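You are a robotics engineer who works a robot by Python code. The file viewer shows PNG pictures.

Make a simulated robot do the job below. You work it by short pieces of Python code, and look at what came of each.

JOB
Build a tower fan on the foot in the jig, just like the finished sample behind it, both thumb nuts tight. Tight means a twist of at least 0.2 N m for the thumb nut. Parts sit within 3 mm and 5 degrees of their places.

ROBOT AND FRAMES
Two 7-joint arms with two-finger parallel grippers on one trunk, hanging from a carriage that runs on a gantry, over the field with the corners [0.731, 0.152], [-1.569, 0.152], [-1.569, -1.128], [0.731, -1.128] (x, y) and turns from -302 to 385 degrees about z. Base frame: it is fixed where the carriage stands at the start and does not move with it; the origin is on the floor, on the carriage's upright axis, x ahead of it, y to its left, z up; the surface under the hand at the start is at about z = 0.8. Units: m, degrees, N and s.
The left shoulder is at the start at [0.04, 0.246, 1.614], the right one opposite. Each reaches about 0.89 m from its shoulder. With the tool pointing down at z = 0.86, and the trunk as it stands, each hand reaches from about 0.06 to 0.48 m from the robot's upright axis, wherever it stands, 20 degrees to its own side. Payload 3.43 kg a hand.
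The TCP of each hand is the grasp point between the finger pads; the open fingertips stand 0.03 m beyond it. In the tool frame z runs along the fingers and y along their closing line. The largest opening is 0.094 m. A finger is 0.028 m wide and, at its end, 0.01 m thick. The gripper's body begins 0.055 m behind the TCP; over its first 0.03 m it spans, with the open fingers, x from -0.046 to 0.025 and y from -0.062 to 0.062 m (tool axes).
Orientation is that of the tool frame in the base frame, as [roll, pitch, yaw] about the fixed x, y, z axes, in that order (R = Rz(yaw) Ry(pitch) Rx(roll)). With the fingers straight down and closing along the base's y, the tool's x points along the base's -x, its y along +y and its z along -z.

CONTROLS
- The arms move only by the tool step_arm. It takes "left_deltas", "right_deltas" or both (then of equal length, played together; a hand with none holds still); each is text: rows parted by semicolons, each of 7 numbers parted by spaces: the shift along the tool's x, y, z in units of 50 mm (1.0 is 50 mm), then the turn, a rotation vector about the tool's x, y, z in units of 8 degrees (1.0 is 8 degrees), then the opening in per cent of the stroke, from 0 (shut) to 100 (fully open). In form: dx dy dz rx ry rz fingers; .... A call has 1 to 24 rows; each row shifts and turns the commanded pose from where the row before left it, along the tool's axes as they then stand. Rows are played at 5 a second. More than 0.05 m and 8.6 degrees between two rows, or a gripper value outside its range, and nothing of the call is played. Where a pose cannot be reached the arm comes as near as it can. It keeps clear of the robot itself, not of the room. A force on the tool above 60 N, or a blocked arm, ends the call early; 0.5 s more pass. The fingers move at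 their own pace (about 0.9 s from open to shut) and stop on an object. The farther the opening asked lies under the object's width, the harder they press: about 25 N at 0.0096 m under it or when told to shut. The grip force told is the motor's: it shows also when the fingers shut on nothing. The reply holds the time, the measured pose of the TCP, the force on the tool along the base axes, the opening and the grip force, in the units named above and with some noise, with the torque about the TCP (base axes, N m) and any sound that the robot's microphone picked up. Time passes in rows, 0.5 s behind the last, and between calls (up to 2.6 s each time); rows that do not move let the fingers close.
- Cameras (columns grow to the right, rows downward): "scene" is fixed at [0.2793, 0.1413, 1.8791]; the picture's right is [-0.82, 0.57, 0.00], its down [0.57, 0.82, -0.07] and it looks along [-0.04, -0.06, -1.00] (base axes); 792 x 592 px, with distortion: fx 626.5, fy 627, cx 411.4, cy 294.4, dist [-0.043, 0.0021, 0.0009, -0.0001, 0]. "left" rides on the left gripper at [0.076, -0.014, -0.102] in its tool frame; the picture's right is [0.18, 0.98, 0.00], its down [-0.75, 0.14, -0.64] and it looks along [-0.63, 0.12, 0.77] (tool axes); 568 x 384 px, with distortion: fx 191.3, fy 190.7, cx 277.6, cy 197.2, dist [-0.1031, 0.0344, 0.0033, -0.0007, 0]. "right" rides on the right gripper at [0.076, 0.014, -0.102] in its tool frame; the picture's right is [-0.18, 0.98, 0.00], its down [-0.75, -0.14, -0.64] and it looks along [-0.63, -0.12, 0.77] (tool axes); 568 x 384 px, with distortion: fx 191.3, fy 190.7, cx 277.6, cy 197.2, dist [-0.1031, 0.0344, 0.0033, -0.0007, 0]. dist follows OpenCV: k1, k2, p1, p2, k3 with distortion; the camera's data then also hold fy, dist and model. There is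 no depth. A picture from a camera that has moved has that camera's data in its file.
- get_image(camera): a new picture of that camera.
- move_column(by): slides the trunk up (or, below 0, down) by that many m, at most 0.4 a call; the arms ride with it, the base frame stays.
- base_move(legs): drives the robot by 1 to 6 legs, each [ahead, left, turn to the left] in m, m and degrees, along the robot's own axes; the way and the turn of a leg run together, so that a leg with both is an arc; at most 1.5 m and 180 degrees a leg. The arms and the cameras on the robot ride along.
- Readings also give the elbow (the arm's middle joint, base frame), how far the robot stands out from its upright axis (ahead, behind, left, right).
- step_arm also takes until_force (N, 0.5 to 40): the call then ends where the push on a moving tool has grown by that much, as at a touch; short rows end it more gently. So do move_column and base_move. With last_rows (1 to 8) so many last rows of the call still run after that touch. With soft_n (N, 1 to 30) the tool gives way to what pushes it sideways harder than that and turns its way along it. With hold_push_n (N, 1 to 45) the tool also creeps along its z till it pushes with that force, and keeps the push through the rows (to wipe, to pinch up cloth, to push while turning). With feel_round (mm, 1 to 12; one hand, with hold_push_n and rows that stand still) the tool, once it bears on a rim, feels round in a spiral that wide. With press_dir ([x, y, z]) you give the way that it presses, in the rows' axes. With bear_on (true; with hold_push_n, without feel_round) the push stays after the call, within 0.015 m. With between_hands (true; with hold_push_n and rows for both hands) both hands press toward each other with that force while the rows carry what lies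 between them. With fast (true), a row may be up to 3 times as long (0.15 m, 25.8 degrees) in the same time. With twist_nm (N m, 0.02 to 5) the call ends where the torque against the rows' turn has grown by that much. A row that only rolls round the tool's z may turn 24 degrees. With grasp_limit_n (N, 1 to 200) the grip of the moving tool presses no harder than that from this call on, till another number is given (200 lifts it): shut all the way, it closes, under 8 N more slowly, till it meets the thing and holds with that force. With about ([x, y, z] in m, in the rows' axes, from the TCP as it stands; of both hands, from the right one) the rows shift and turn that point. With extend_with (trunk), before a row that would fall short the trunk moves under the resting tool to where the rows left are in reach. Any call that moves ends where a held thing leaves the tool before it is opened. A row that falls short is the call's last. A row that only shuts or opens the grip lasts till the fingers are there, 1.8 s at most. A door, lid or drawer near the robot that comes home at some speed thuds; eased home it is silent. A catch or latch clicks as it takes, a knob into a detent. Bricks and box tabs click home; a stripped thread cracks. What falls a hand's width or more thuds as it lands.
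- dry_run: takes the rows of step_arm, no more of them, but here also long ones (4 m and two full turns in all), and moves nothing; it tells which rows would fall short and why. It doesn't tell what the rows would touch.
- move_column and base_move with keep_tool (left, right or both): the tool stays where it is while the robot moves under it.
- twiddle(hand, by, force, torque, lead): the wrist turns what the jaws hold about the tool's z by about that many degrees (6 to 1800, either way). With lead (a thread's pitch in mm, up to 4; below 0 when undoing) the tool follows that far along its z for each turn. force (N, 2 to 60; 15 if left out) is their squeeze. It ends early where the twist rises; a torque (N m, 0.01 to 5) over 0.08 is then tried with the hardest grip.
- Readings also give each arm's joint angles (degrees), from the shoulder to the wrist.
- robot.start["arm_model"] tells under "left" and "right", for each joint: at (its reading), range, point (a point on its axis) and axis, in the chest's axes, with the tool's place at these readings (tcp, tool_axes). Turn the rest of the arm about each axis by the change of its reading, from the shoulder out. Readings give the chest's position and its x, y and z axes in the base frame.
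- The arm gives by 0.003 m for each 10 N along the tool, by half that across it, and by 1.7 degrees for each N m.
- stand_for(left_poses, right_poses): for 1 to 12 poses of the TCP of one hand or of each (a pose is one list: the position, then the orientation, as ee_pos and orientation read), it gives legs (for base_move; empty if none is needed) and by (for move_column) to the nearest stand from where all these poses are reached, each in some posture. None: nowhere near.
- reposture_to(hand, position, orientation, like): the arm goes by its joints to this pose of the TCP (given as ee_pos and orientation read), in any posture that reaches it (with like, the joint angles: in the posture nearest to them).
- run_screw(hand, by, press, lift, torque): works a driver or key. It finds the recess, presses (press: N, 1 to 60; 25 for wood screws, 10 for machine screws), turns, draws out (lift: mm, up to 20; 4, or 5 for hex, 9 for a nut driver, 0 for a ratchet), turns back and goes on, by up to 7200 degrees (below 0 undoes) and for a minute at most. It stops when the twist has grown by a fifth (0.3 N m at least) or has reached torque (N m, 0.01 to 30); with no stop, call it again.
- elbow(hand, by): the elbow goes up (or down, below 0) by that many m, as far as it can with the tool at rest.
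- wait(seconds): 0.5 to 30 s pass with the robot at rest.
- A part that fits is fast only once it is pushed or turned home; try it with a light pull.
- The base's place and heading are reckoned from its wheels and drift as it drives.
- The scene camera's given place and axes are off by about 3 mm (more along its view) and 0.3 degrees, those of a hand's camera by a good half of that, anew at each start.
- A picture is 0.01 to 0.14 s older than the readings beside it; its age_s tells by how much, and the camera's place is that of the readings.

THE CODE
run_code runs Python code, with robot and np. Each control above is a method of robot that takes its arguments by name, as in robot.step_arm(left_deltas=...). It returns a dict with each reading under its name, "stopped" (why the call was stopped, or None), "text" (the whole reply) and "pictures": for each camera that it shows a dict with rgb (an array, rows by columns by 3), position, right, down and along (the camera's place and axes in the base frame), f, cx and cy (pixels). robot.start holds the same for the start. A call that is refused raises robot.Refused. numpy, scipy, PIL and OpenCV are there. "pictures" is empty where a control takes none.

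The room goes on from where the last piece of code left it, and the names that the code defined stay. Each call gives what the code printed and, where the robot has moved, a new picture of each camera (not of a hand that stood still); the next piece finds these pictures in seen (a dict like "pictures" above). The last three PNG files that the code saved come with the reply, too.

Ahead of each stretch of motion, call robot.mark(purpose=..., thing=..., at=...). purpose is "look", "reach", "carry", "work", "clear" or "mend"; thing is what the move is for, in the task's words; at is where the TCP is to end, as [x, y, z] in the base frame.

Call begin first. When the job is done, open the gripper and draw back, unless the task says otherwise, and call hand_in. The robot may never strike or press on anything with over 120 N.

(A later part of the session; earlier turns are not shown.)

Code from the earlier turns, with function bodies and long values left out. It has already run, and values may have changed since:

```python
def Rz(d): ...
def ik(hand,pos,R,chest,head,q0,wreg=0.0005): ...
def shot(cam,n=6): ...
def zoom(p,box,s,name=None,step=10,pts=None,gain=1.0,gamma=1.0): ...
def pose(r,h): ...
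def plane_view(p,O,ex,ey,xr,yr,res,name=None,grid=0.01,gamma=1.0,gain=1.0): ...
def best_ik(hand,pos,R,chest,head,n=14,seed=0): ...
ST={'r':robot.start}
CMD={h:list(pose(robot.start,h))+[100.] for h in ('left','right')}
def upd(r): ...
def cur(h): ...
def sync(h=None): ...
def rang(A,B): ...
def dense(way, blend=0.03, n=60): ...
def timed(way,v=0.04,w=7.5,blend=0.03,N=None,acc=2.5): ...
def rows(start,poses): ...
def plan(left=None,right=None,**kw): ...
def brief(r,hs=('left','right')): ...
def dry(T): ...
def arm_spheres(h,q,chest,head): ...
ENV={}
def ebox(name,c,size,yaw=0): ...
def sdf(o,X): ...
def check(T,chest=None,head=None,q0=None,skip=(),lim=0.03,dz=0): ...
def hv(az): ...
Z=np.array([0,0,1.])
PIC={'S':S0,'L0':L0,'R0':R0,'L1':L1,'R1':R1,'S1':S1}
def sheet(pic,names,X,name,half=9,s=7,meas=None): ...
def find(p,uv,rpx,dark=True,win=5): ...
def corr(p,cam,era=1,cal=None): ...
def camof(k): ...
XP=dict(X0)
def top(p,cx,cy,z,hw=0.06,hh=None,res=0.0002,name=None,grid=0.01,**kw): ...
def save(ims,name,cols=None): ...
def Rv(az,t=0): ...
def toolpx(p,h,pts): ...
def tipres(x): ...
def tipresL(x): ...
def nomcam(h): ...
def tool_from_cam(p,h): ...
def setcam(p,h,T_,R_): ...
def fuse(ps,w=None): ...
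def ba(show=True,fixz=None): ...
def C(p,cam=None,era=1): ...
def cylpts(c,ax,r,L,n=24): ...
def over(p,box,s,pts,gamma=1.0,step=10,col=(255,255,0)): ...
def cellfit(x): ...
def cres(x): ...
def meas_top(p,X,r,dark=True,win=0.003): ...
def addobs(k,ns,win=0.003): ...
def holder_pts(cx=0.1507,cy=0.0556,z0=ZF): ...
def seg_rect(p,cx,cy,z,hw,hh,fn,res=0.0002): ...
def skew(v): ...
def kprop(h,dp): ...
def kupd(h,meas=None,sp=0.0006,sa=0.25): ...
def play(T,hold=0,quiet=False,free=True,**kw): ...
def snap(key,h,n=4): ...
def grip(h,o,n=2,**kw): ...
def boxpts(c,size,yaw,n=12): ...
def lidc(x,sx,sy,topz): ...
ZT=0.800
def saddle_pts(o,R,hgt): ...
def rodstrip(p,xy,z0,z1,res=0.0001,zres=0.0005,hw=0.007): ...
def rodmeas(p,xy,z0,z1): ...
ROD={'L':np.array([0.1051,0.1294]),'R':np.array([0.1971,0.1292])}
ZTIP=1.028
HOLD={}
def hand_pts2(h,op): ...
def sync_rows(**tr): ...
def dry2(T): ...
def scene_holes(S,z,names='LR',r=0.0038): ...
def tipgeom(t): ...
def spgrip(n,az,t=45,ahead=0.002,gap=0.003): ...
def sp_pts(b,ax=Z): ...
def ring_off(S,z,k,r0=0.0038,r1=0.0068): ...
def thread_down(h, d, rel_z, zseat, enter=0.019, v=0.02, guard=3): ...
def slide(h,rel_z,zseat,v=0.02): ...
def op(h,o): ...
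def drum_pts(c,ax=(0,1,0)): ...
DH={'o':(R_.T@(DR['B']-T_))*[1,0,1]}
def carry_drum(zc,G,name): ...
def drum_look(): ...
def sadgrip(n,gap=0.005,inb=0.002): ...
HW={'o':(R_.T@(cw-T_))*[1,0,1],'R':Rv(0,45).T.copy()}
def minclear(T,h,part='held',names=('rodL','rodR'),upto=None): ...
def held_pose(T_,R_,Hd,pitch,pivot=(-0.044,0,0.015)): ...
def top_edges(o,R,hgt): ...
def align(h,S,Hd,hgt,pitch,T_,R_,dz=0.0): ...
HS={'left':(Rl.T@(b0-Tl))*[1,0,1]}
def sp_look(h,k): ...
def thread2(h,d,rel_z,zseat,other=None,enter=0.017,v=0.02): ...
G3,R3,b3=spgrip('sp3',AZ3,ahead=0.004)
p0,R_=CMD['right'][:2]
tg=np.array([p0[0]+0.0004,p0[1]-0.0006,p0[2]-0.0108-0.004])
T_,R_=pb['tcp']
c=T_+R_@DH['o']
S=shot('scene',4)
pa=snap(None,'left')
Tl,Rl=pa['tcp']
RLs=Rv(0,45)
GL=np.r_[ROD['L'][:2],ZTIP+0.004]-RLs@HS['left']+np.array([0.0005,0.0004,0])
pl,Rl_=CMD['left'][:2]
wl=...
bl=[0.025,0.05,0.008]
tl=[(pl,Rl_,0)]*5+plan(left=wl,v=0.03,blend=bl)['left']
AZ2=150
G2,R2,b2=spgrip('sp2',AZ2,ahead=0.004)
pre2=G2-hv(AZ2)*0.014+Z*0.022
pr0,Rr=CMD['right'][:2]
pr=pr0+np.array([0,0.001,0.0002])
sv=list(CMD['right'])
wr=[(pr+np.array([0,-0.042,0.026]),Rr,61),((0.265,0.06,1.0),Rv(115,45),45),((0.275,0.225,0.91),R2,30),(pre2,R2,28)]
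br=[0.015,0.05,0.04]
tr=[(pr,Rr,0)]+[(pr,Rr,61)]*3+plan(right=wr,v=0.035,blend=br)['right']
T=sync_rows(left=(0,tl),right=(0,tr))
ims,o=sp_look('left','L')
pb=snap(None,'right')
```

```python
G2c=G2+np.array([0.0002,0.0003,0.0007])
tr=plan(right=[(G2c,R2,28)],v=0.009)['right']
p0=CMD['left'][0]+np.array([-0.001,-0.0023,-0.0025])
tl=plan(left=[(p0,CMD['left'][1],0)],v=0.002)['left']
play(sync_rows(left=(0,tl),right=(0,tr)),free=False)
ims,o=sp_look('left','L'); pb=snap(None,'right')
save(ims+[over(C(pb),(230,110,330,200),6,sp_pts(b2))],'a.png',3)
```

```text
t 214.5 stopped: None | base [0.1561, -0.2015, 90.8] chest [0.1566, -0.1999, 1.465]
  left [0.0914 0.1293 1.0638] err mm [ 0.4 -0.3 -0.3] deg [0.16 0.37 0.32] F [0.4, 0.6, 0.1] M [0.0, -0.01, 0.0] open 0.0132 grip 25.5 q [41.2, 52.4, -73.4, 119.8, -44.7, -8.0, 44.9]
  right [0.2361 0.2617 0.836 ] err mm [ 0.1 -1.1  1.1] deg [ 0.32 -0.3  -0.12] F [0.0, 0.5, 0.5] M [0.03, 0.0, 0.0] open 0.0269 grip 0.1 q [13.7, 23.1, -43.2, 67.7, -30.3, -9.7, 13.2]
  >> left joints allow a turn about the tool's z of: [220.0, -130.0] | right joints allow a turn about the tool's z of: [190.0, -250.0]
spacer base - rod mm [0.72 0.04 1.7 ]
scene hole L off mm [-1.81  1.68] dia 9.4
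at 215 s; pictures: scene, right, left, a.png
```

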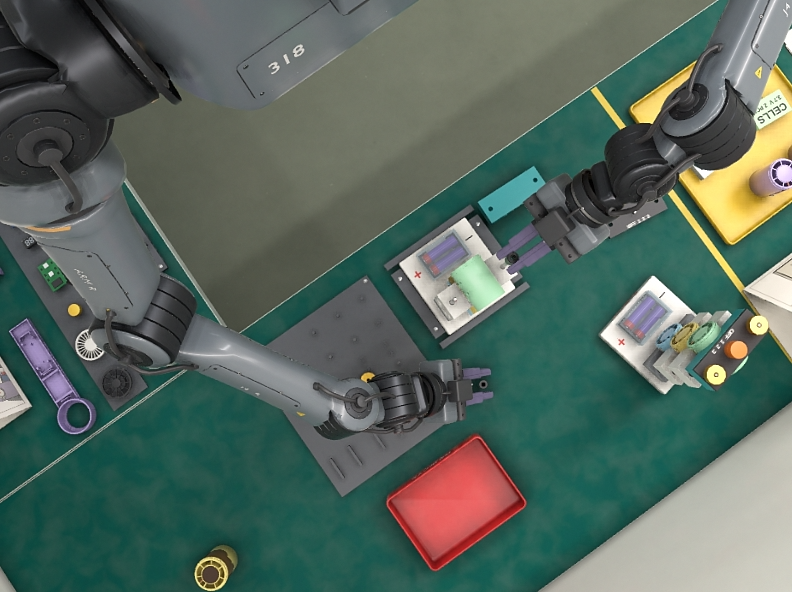

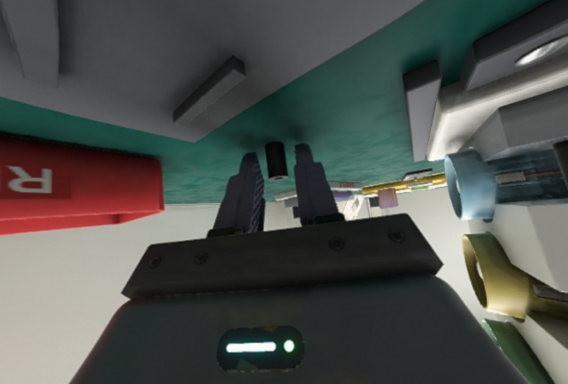

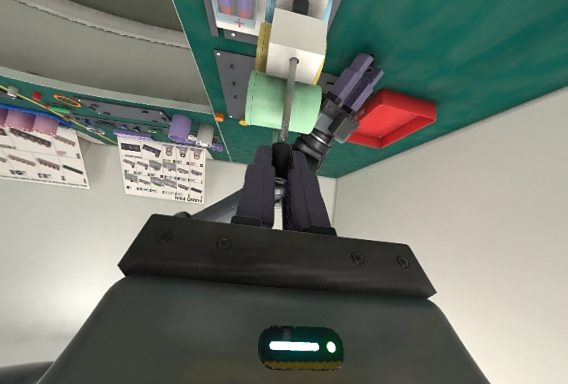

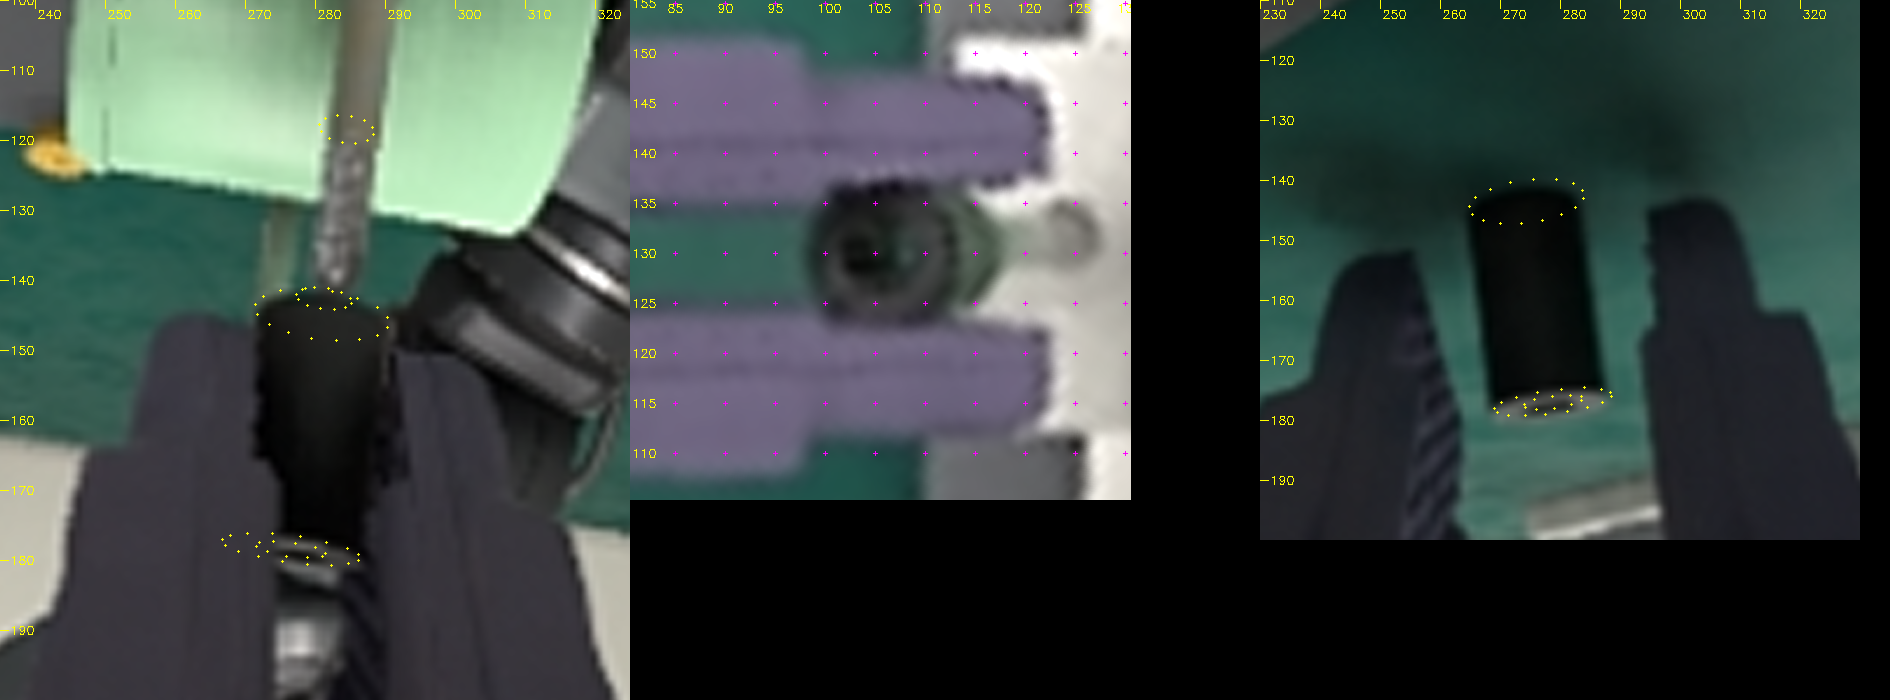

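```python
rel=-(CMD['left'][1]@HS['left'])[2]; print(rel)
robot.mark(purpose='carry',thing='spacer onto the left rod',at=[float(CMD['left'][0][0]),float(CMD['left'][0][1]),0.956+float(rel)])
ok=thread2('left',np.array([0.0001,0.0005]),rel,0.956,'right'); print(ok)
brief(ST['r'],['right'])
```

```text
0.03402620789536204
t 217.3 stopped: None | base [0.1561, -0.2015, 90.8] chest [0.1567, -0.1996, 1.4649]
  left [0.0919 0.1282 1.0025] err mm [ 0.8 -1.9  2.5] deg [0.23 0.37 0.29] F [0.1, 2.4, 0.4] M [0.01, -0.03, 0.03] open 0.0132 grip 25.0 q [36.2, 49.1, -76.0, 110.8, -39.3, -7.2, 35.7]
  >> left joints allow a turn about the tool's z of: [220.0, -140.0]
t 218.5 stopped: None | base [0.1561, -0.2015, 90.8] chest [0.1566, -0.1999, 1.465]
  left [0.0927 0.1295 0.9875] err mm [ 1.6 -0.6  1.5] deg [0.09 0.47 0.15] F [0.1, 0.3, 1.7] M [-0.02, -0.06, 0.03] open 0.0132 grip 25.4 q [35.4, 48.2, -76.5, 108.4, -38.3, -6.5, 33.9]
  >> left joints allow a turn about the tool's z of: [220.0, -150.0]
underside at 0.9535, expected 0.9560
True
t 218.5 stopped: None | base [0.1561, -0.2015, 90.8] chest [0.1566, -0.1999, 1.465]
  right [0.2365 0.2614 0.835 ] err mm [ 0.5 -1.4  0.1] deg [ 0.32 -0.3  -0.12] F [0.0, 0.2, -0.5] M [0.0, 0.0, -0.01] open 0.0134 grip 25.2 q [13.7, 23.1, -43.2, 67.7, -30.3, -9.7, 13.2]
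  >> left joints allow a turn about the tool's z of: [220.0, -150.0]
at 219 s; pictures: scene, right, left
```

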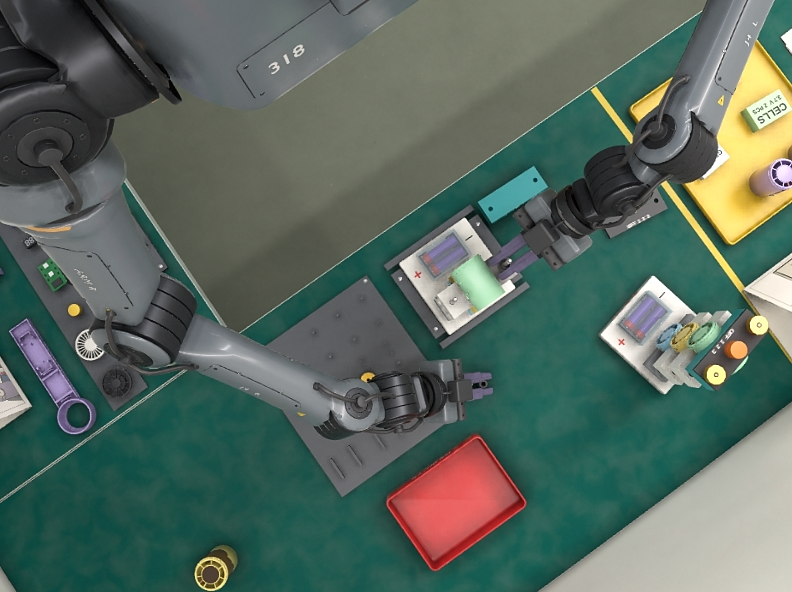

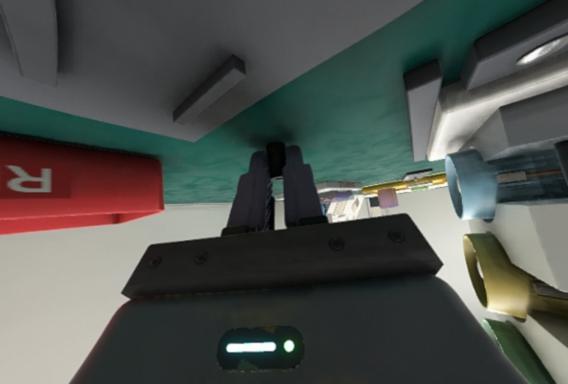

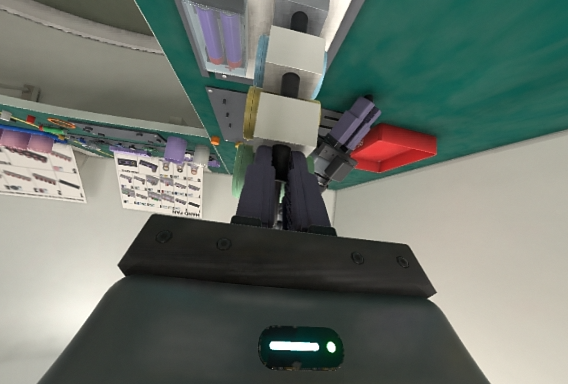

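```python
pa=snap(None,'left')
ebox('p3L',(0.1051,0.1294,0.968),(0.015,0.015,0.026)); ENV.pop('sp2',None); HOLD.pop('left',None)
pb=snap(None,'right'); Tr,Rr=pb['tcp']
HS['right']=(Rr.T@(b2+Z*0.0007-Tr))*[1,0,1]; print(HS)
HOLD['right']=(sp_pts(np.zeros(3))@Rr+HS['right'],15)
RRs=Rv(180,45); GR=np.r_[ROD['R'][:2],ZTIP+0.004]-RRs@HS['right']+np.array([0.0003,0.0003,0])
pr=CMD['right'][0]
wr=[(pr+np.array([0.003,-0.002,0.05]),CMD['right'][1],0),((0.225,0.215,1.04),Rv(176,45),0),(GR+np.array([0,0.012,0.016]),RRs,0),(GR,RRs,0)]
br=[0.02,0.04,0.008]
tr=plan(right=wr,v=0.025,blend=br)['right']
check({'right':plan(right=wr,v=0.012,blend=br)['right']},lim=0.025)
a_,b_=XP['teal1'],XP['teal0']; azT=np.degrees(np.arctan2(*(b_-a_)[[1,0]])); f,dep=tipgeom(45)
GT=a_*[1,1,0]+hv(azT)*(0.002-f)+Z*(ZT+0.004+dep); RT=Rv(azT,45); oT=(a_+b_)/2*[1,1,0]+Z*ZT; RsT=Rz(azT); print(GT,azT)
preT=GT-hv(azT)*0.018+Z*0.026
pl,Rl=CMD['left'][:2]
op('left',26)
wl=[(pl+np.array([-0.042,0,0.012]),Rl,26),((-0.075,0.05,0.92),RT,64),(preT,RT,64)]
tl=[(pl,Rl,26)]*2+plan(left=wl,v=0.03,blend=[0.015,0.04])['left']
check({'left':plan(left=wl+[(GT,RT,64)],v=0.012,blend=[0.015,0.04,0.005])['left']},lim=0.025)
op('left',0)
T=sync_rows(left=(0,tl),right=(0,tr)); print(len(tl),len(tr)); dry2(T)
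save([over(C(pb),(220,110,340,220),7,sp_pts(Tr+Rr@HS['right'])),zoom(C(pa),(220,80,340,190),7)],'a.png')
```

```text
{'left': array([ 0.0135, -0.    ,  0.0346]), 'right': array([ 0.0129, -0.    ,  0.0352])}
right 28 rows, ik err mm 0.0 q end [16, 42, -39, 119, -65, -15, 38] near: ['held-table 5mm@0', 'held-rodR 5mm@27', 'finger-table 8mm@0', 'finger-rodR 8mm@27']
[-0.0622  0.0409  0.8349] -2.2510304875650866
left 27 rows, ik err mm 0.0 q end [22, 55, -83, 87, -25, 16, 8] near: ['finger-s3 -0mm@0', 'finger-table 4mm@26', 'finger-p3L 4mm@1', 'finger-drum3 6mm@0', 'finger-teal 7mm@26', 'finger-rodL 9mm@1']
13 15
15 rows, dry: every row is in reach
at 219 s; pictures: scene, a.png
```

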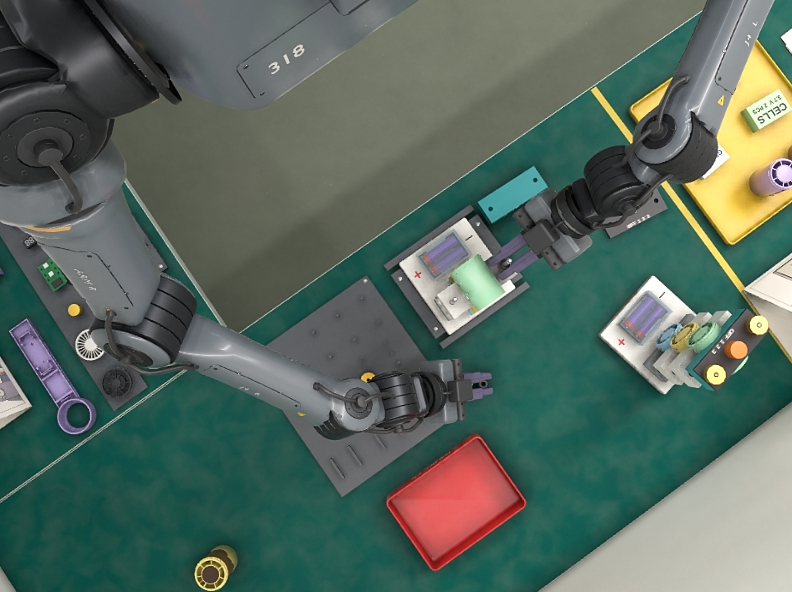

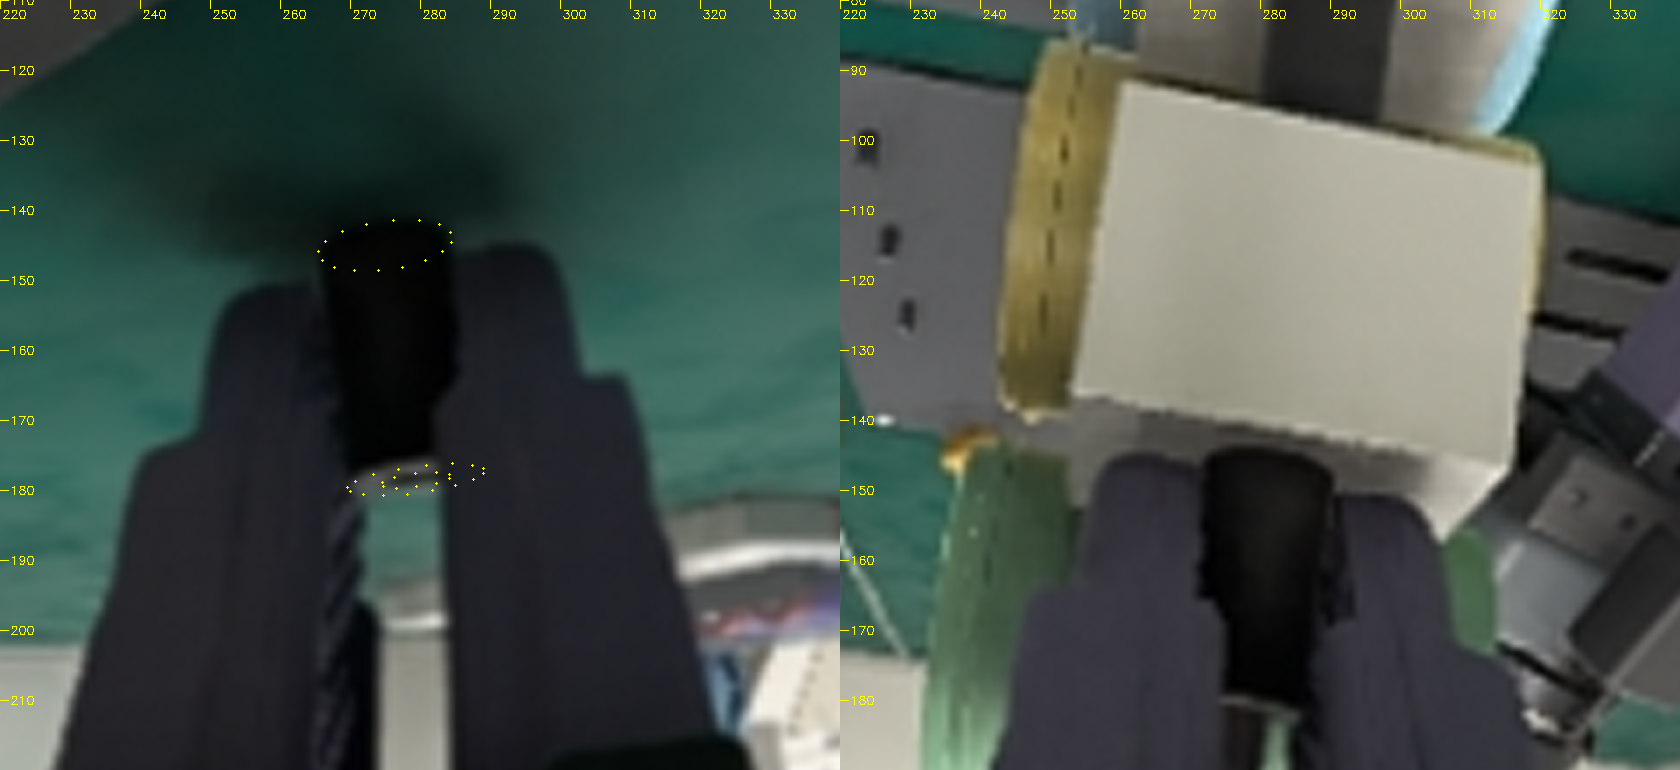

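```python
robot.mark(purpose='carry',thing='last spacer for the right rod; left hand reaches for the teal cap',at=[float(x) for x in GR])
play(T)
ims,o=sp_look('right','R'); pa=snap(None,'left')
save(ims+[over(C(pa),(205,70,355,200),5,saddle_pts(oT,RsT,0.024))],'a.png',2)
```

```text
t 222.1 stopped: None | base [0.1561, -0.2015, 90.8] chest [0.1565, -0.2002, 1.467]
  left [-0.0807  0.0417  0.8619] err mm [-0.5  0.1  1. ] deg [ 0.23  0.39 -0.14] F [0.1, 0.2, -0.3] M [0.0, 0.01, 0.02] open 0.06 grip 0.1 q [22.2, 60.3, -82.0, 91.8, -26.1, 15.2, 9.1]
  right [0.2127 0.1273 1.0653] err mm [-0.4 -2.2 -0.7] deg [ 0.36 -0.5  -0.15] F [0.1, 0.8, 0.4] M [0.01, -0.02, 0.01] open 0.0134 grip 25.2 q [15.2, 41.6, -39.3, 119.1, -65.1, -16.4, 38.0]
  >> left joints allow a turn about the tool's z of: [200.0, -190.0] | right joints allow a turn about the tool's z of: [140.0, -220.0]
spacer base - rod mm [ 0.03 -1.34  3.51]
scene hole R off mm [-2.45  0.88] dia 9.0
at 222 s; pictures: scene, right, left, a.png
```

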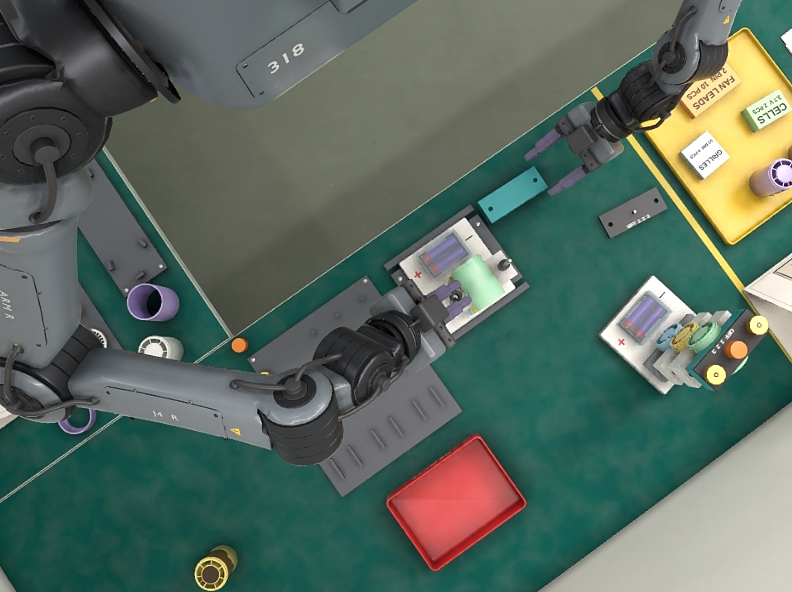

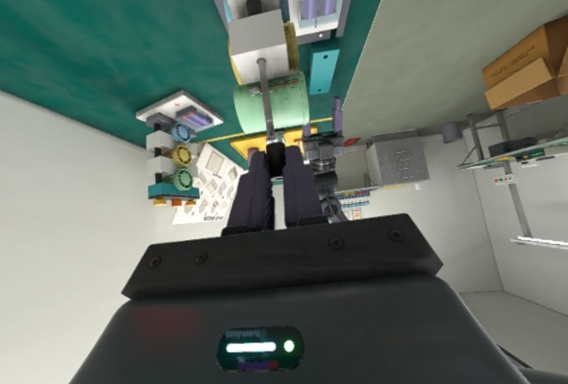

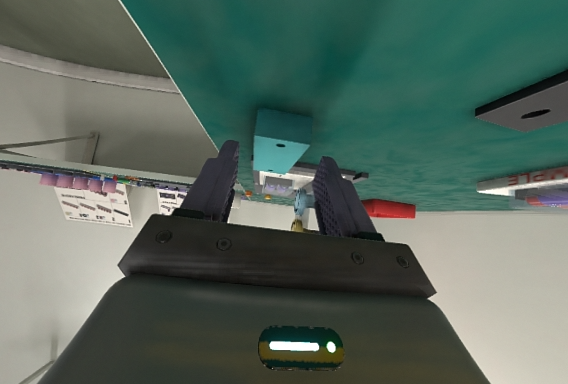

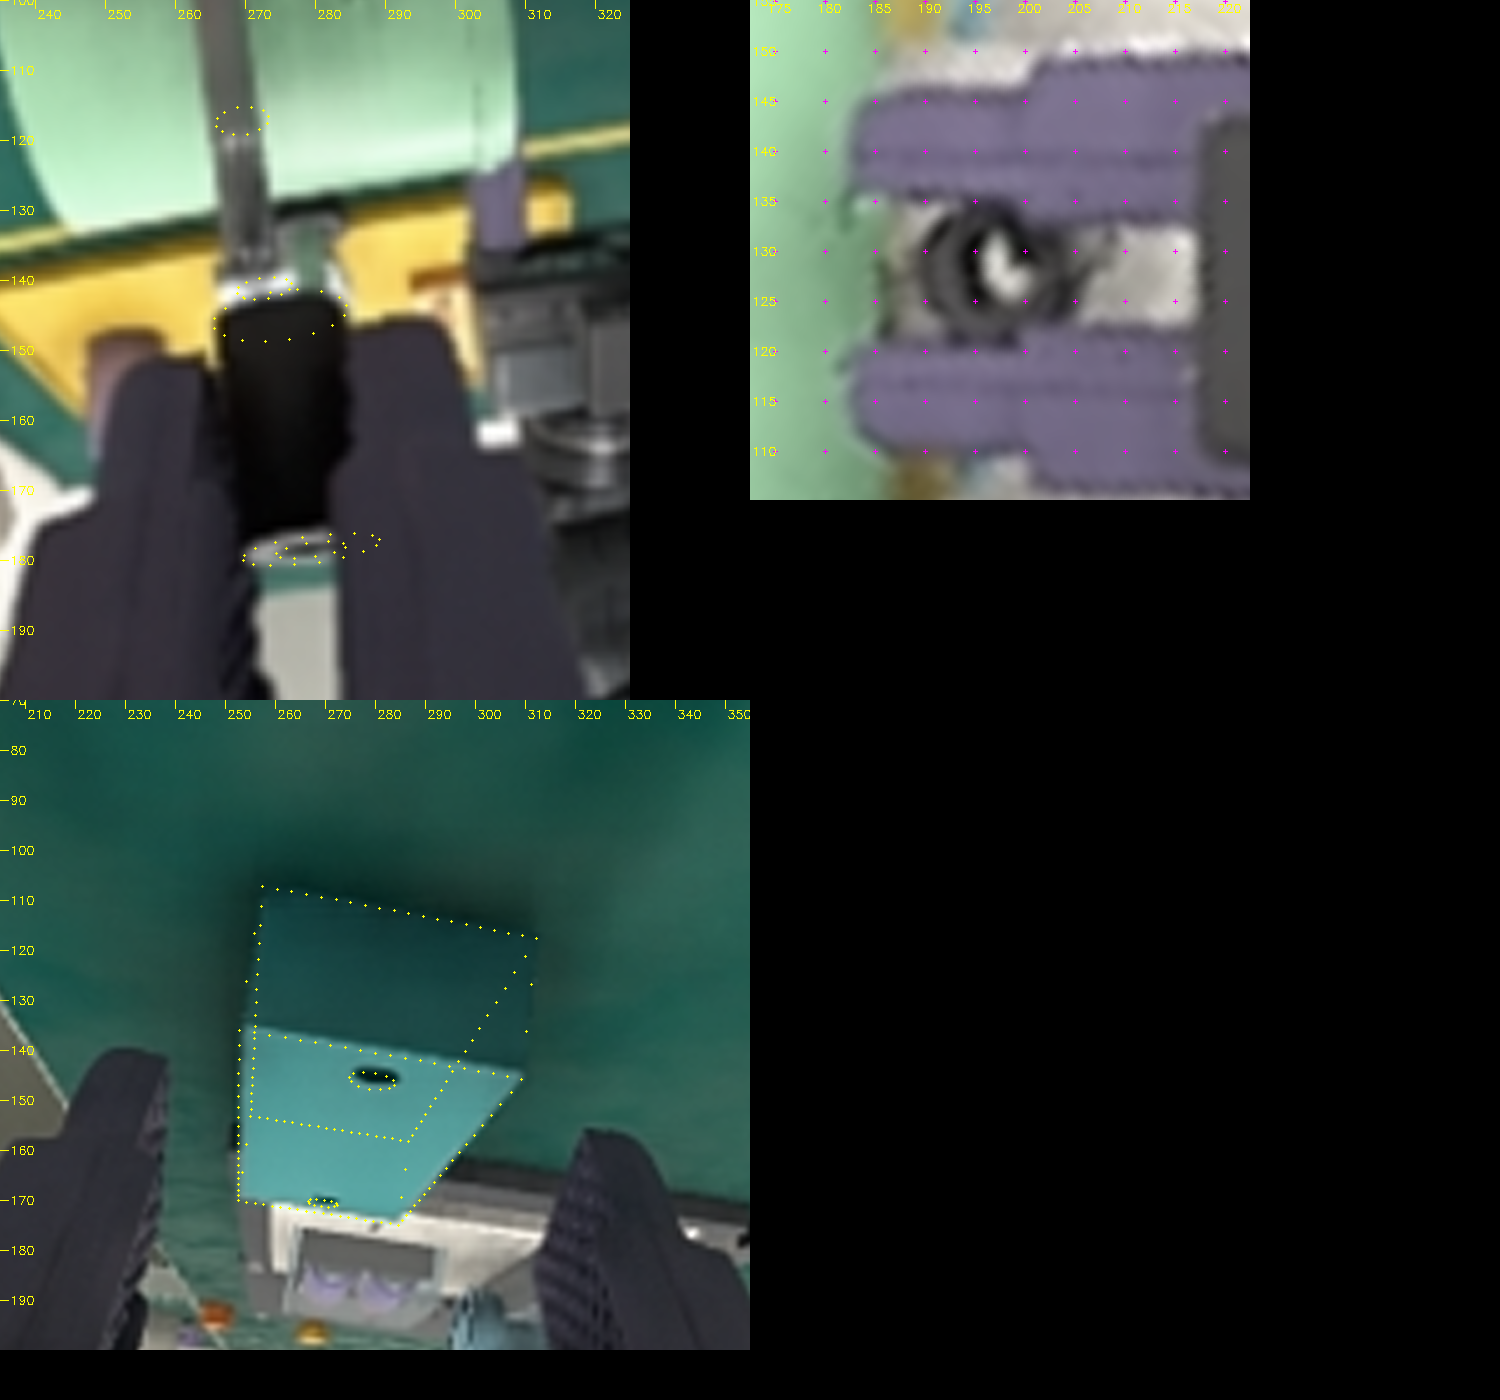

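```python
GTc=GT+np.array([0,0.0004,-0.0004])
tl=plan(left=[(GTc,RT,64)],v=0.011)['left']
p0=CMD['right'][0]+np.array([0.0005,0.0022,-0.002])
tr=plan(right=[(p0,CMD['right'][1],0)],v=0.002)['right']
play(sync_rows(left=(0,tl),right=(0,tr)),free=False)
ims,o=sp_look('right','R'); pa=snap(None,'left'); print(pa['tcp'][1].T@(oT-pa['tcp'][0]))
save(ims+[over(C(pa),(215,100,345,220),5,saddle_pts(oT,RsT,0.024))],'a.png',3)
```

```text
t 223.4 stopped: None | base [0.1561, -0.2015, 90.8] chest [0.1565, -0.2003, 1.467]
  left [-0.0622  0.0389  0.8352] err mm [-0.  -2.4  0.7] deg [ 0.16  0.39 -0.21] F [-0.2, 0.0, -0.4] M [-0.01, 0.0, 0.0] open 0.06 grip 0.0 q [21.1, 55.2, -82.6, 86.5, -25.0, 14.9, 7.8]
  right [0.2127 0.1313 1.0637] err mm [-0.6  1.1  0.2] deg [ 0.33 -0.48 -0.05] F [-0.4, -0.6, -0.1] M [0.01, 0.01, -0.01] open 0.0134 grip 24.8 q [15.4, 41.4, -39.4, 118.4, -65.1, -16.2, 37.5]
  >> left joints allow a turn about the tool's z of: [210.0, -200.0] | right joints allow a turn about the tool's z of: [140.0, -210.0]
spacer base - rod mm [0.12 1.69 1.69]
scene hole R off mm [-3.38  0.71] dia 7.0
[-0.0146  0.0012  0.0636]
at 223 s; pictures: scene, left, a.png
```

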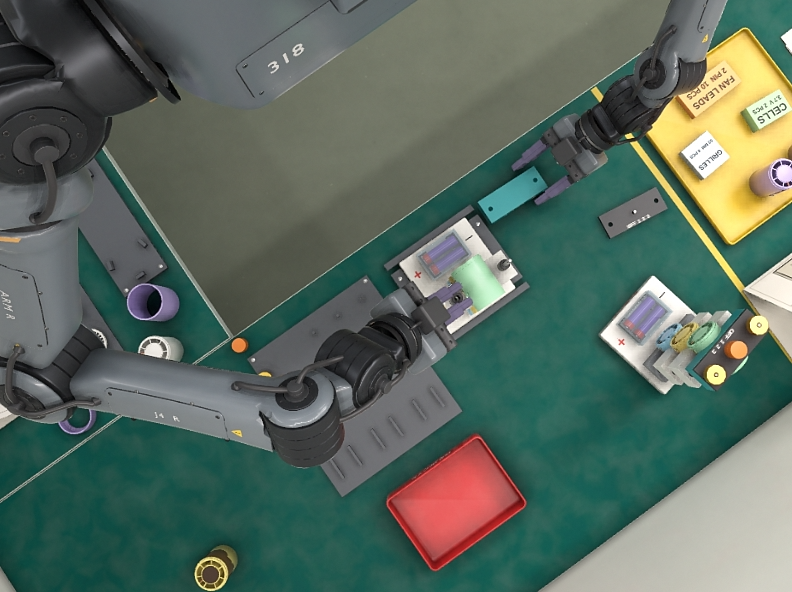

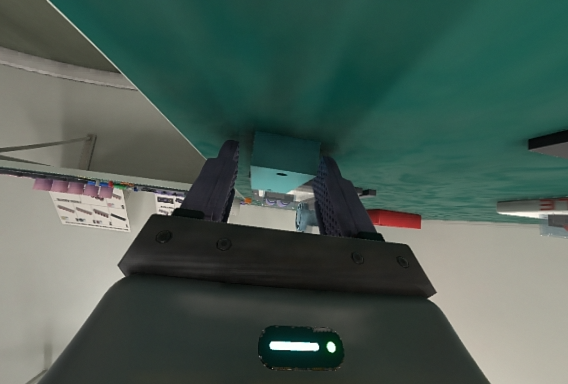

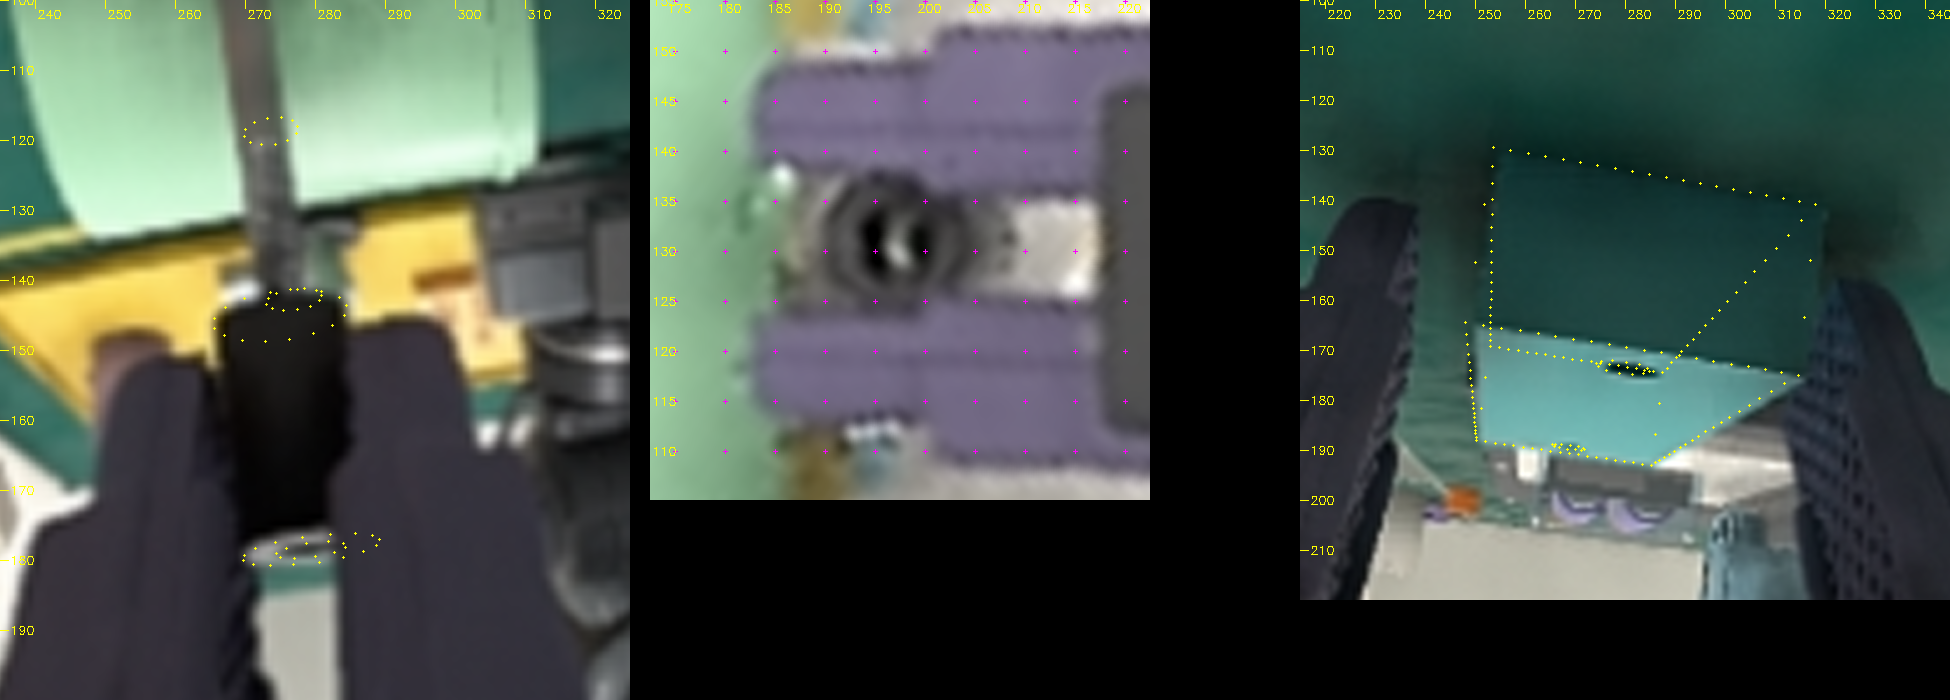

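```python
rel=-(CMD['right'][1]@HS['right'])[2]; print(rel)
robot.mark(purpose='carry',thing='last spacer onto the right rod',at=[float(CMD['right'][0][0]),float(CMD['right'][0][1]),0.955+float(rel)])
p0=CMD['right'][0]+np.array([0.0003,-0.0004,0]); R_=CMD['right'][1]
T=plan(right=[(p0-Z*0.0007,R_,0),(p0-Z*0.017,R_,0)],v=0.005,blend=0.0005)
pl=CMD['left'][0]+np.array([0,0.0018,0]); Rl=CMD['left'][1]
T['left']=[(pl,Rl,64)]+[(pl,Rl,0)]*(len(T['right'])-1)
r=play(T,until_force=3,quiet=True,free=False)
if not r['stopped']: ok=slide('right',rel,0.955)
brief(ST['r'],['left'])
pa=snap(None,'left'); Tl,Rl=pa['tcp']; pb=snap(None,'right')
HT={'o':(Rl.T@(oT-Tl))*[1,0,1],'R':HW['R'].copy()}; print(Rl.T@(oT-Tl))
save([over(C(pa),(215,100,345,220),6,saddle_pts(Tl+Rl@HT['o'],Rl@HT['R'],0.024)),zoom(C(pb),(220,80,340,190),7)],'a.png')
```

```text
0.03403717949352998
t 226.5 stopped: None | base [0.1561, -0.2015, 90.8] chest [0.1564, -0.2002, 1.467]
  right [0.2134 0.1313 0.9986] err mm [-0.2  1.5 -0.4] deg [ 0.25 -0.28 -0.18] F [0.5, 0.0, 0.0] M [0.0, 0.01, 0.02] open 0.0134 grip 24.9 q [11.7, 39.4, -42.2, 108.7, -58.3, -15.8, 25.4]
  >> right joints allow a turn about the tool's z of: [150.0, -210.0]
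t 228.2 stopped: stopped in row 5 (right hand): the force on the tool changed by as much as was asked; the commanded pose now lies on the row's line, as far along as the tool got | base [0.1561, -0.2015, 90.8] chest [0.1565, -0.2002, 1.4669]
  right [0.2139 0.1314 0.9899] err mm [ 0.3  1.6 -0.1] deg [ 0.25 -0.28 -0.08] F [0.0, 1.4, -0.3] M [-0.04, 0.01, 0.01] open 0.0134 grip 24.9 q [11.4, 38.9, -42.6, 107.3, -57.3, -15.7, 23.8]
  >> right joints allow a turn about the tool's z of: [160.0, -210.0] | stopped in row 5 (right hand): the force on the tool changed by as much as was asked; the commanded pose now lies on the row's line, as far along as the tool got
underside at 0.9559, expected 0.9550
t 228.2 stopped: stopped in row 5 (right hand): the force on the tool changed by as much as was asked; the commanded pose now lies on the row's line, as far along as the tool got | base [0.1561, -0.2015, 90.8] chest [0.1565, -0.2002, 1.4669]
  left [-0.0621  0.0417  0.8351] err mm [ 0.1 -1.4  0.6] deg [ 0.16  0.39 -0.21] F [0.4, -0.4, 0.0] M [-0.03, 0.02, 0.01] open 0.0435 grip 25.2 q [21.3, 55.0, -82.6, 86.4, -25.2, 15.0, 7.9]
  >> right joints allow a turn about the tool's z of: [160.0, -210.0] | stopped in row 5 (right hand): the force on the tool changed by as much as was asked; the commanded pose now lies on the row's line, as far along as the tool got
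[-0.0145 -0.0011  0.0637]
at 229 s; pictures: scene, right, left, a.png
```

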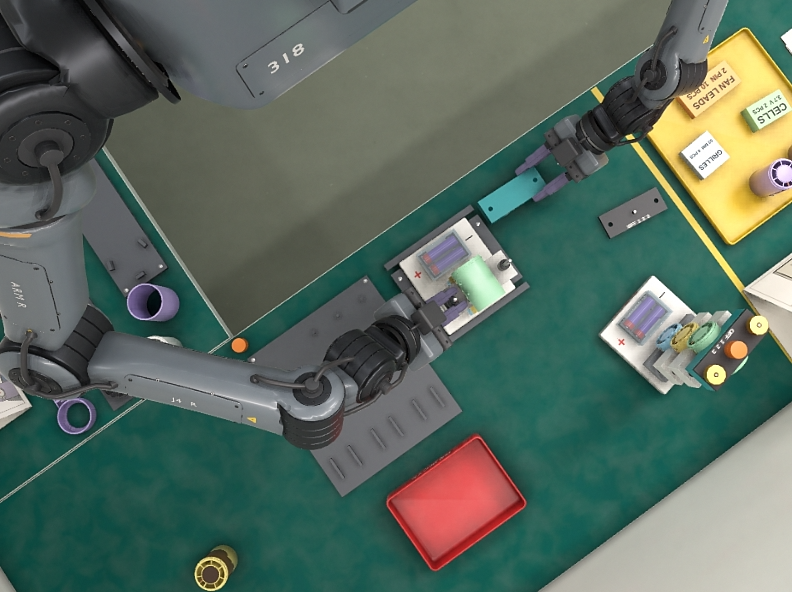

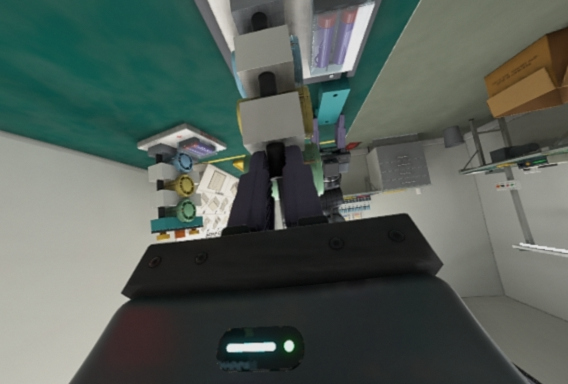

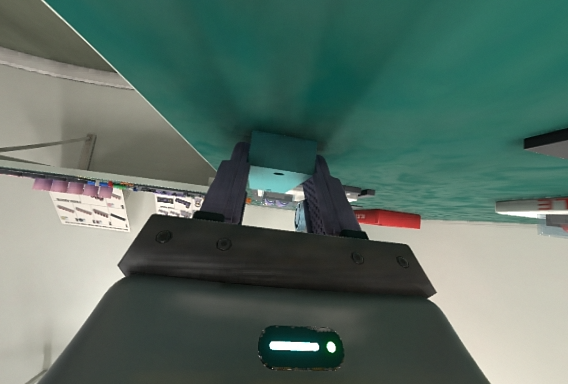

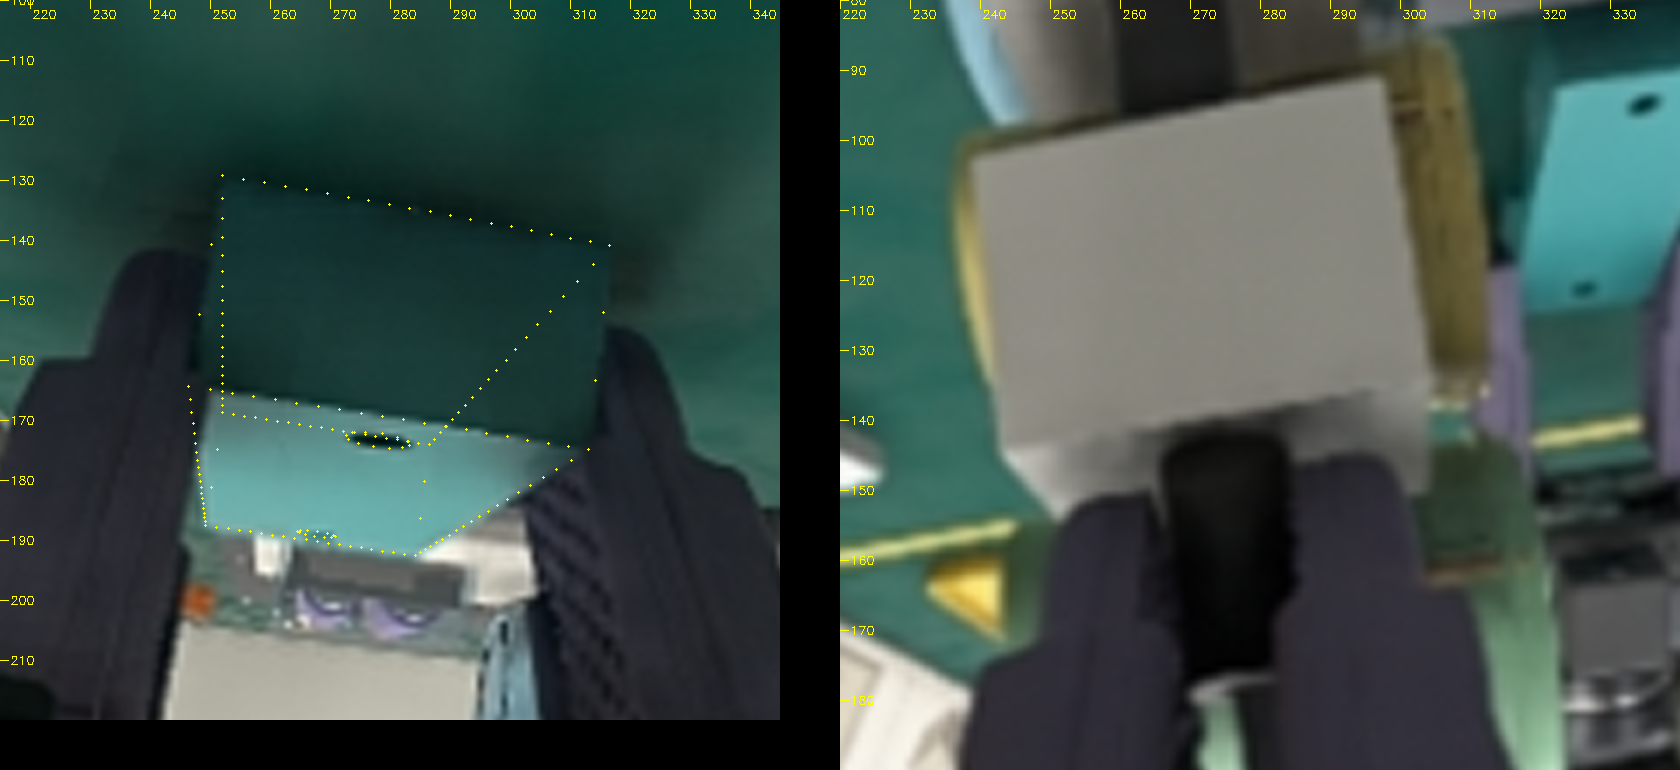

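```python
print({k:XP[k] for k in XP if k.startswith(('nut','knob','panel'))}); print(ENV['knob'],ENV['nut0']); print(list(PIC.keys()))
for ch in (1.467,1.55,1.58,1.62):
  for nm,p in (('rodR',(0.197,0.129,1.065)),('rodL',(0.105,0.129,1.065)),('nut1',(0.518,0.052,0.838)),('nut0',(0.376,0.154,0.838))):
    q,e,a=ik('right',np.array(p),Rv(135,0),np.array([0.1565,-0.2002,ch]),90.8,np.array([10,30,-42,100,-10,-70,20.]))
    print(ch,nm,np.round(q).astype(int),round(e,1))
```

```text
{'panel0': array([-0.1197,  0.1775,  0.8063]), 'panel1': array([-0.2108,  0.1901,  0.8063]), 'nut0': array([0.3758, 0.1539, 0.819 ]), 'nut1': array([0.5178, 0.0522, 0.8189])}
(array([ 0.5192, -0.0187,  0.81  ]), array([0.012, 0.012, 0.01 ]), array([[1., 0., 0.],
       [0., 1., 0.],
       [0., 0., 1.]])) (array([0.3758, 0.1539, 0.812 ]), array([0.013, 0.013, 0.007]), array([[1., 0., 0.],
       [0., 1., 0.],
       [0., 0., 1.]]))
['S', 'L0', 'R0', 'L1', 'R1', 'S1', 'R2', 'R3', 'L2', 'R4', 'R5', 'R6', 'R7', 'R8', 'R9', 'R10', 'R11', 'R12', 'L3', 'R13', 'L4', 'L5', 'R14', 'R15', 'L6', 'R16', 'L7', 'R17', 'R18', 'L8', 'L9']
1.467 rodR [  -4    3  -35  119    0 -113   -9] 4.0
1.467 rodL [   4   -4  -45  108    0 -113    1] 2.5
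1.467 nut1 [-10  53 -32  96 -49 -41  44] 0.0
1.467 nut0 [ -5  13  -9  86 -48 -73  13] 0.0
1.55 rodR [  -7    1  -31  109  -10 -102   -3] 0.0
1.55 rodL [   1   -4  -42   98  -11 -102    8] 0.0
1.55 nut1 [ -8  42 -33  78 -38 -38  26] 0.0
1.55 nut0 [  4  20 -29  67 -36 -55  16] 0.0
1.58 rodR [ -7   2 -30 104 -14 -97   0] 0.0
1.58 rodL [  1  -3 -42  93 -13 -97  10] 0.0
1.58 nut1 [ -6  38 -34  70 -34 -36  20] 0.0
1.58 nut0 [  7  18 -33  58 -31 -50  12] 0.0
1.62 rodR [ -6   3 -31  97 -18 -91   4] 0.0
1.62 rodL [  3  -3 -42  87 -15 -90  13] 0.0
1.62 nut1 [ -2  33 -37  57 -29 -31  14] 0.0
1.62 nut0 [ 12  14 -36  43 -24 -42   7] 0.0
at 229 s; pictures: none, as the robot has not moved
```

```python
Sx=C(S)
save([top(Sx,0.376,0.154,0.812,0.04,res=0.00013),top(Sx,0.518,0.02,0.815,0.04,0.06,res=0.00017),top(C(shot('scene',6)),-0.165,0.184,0.806,0.07,0.04,res=0.00015)],'a.png',2)
```

```text
at 230 s; pictures: a.png
```

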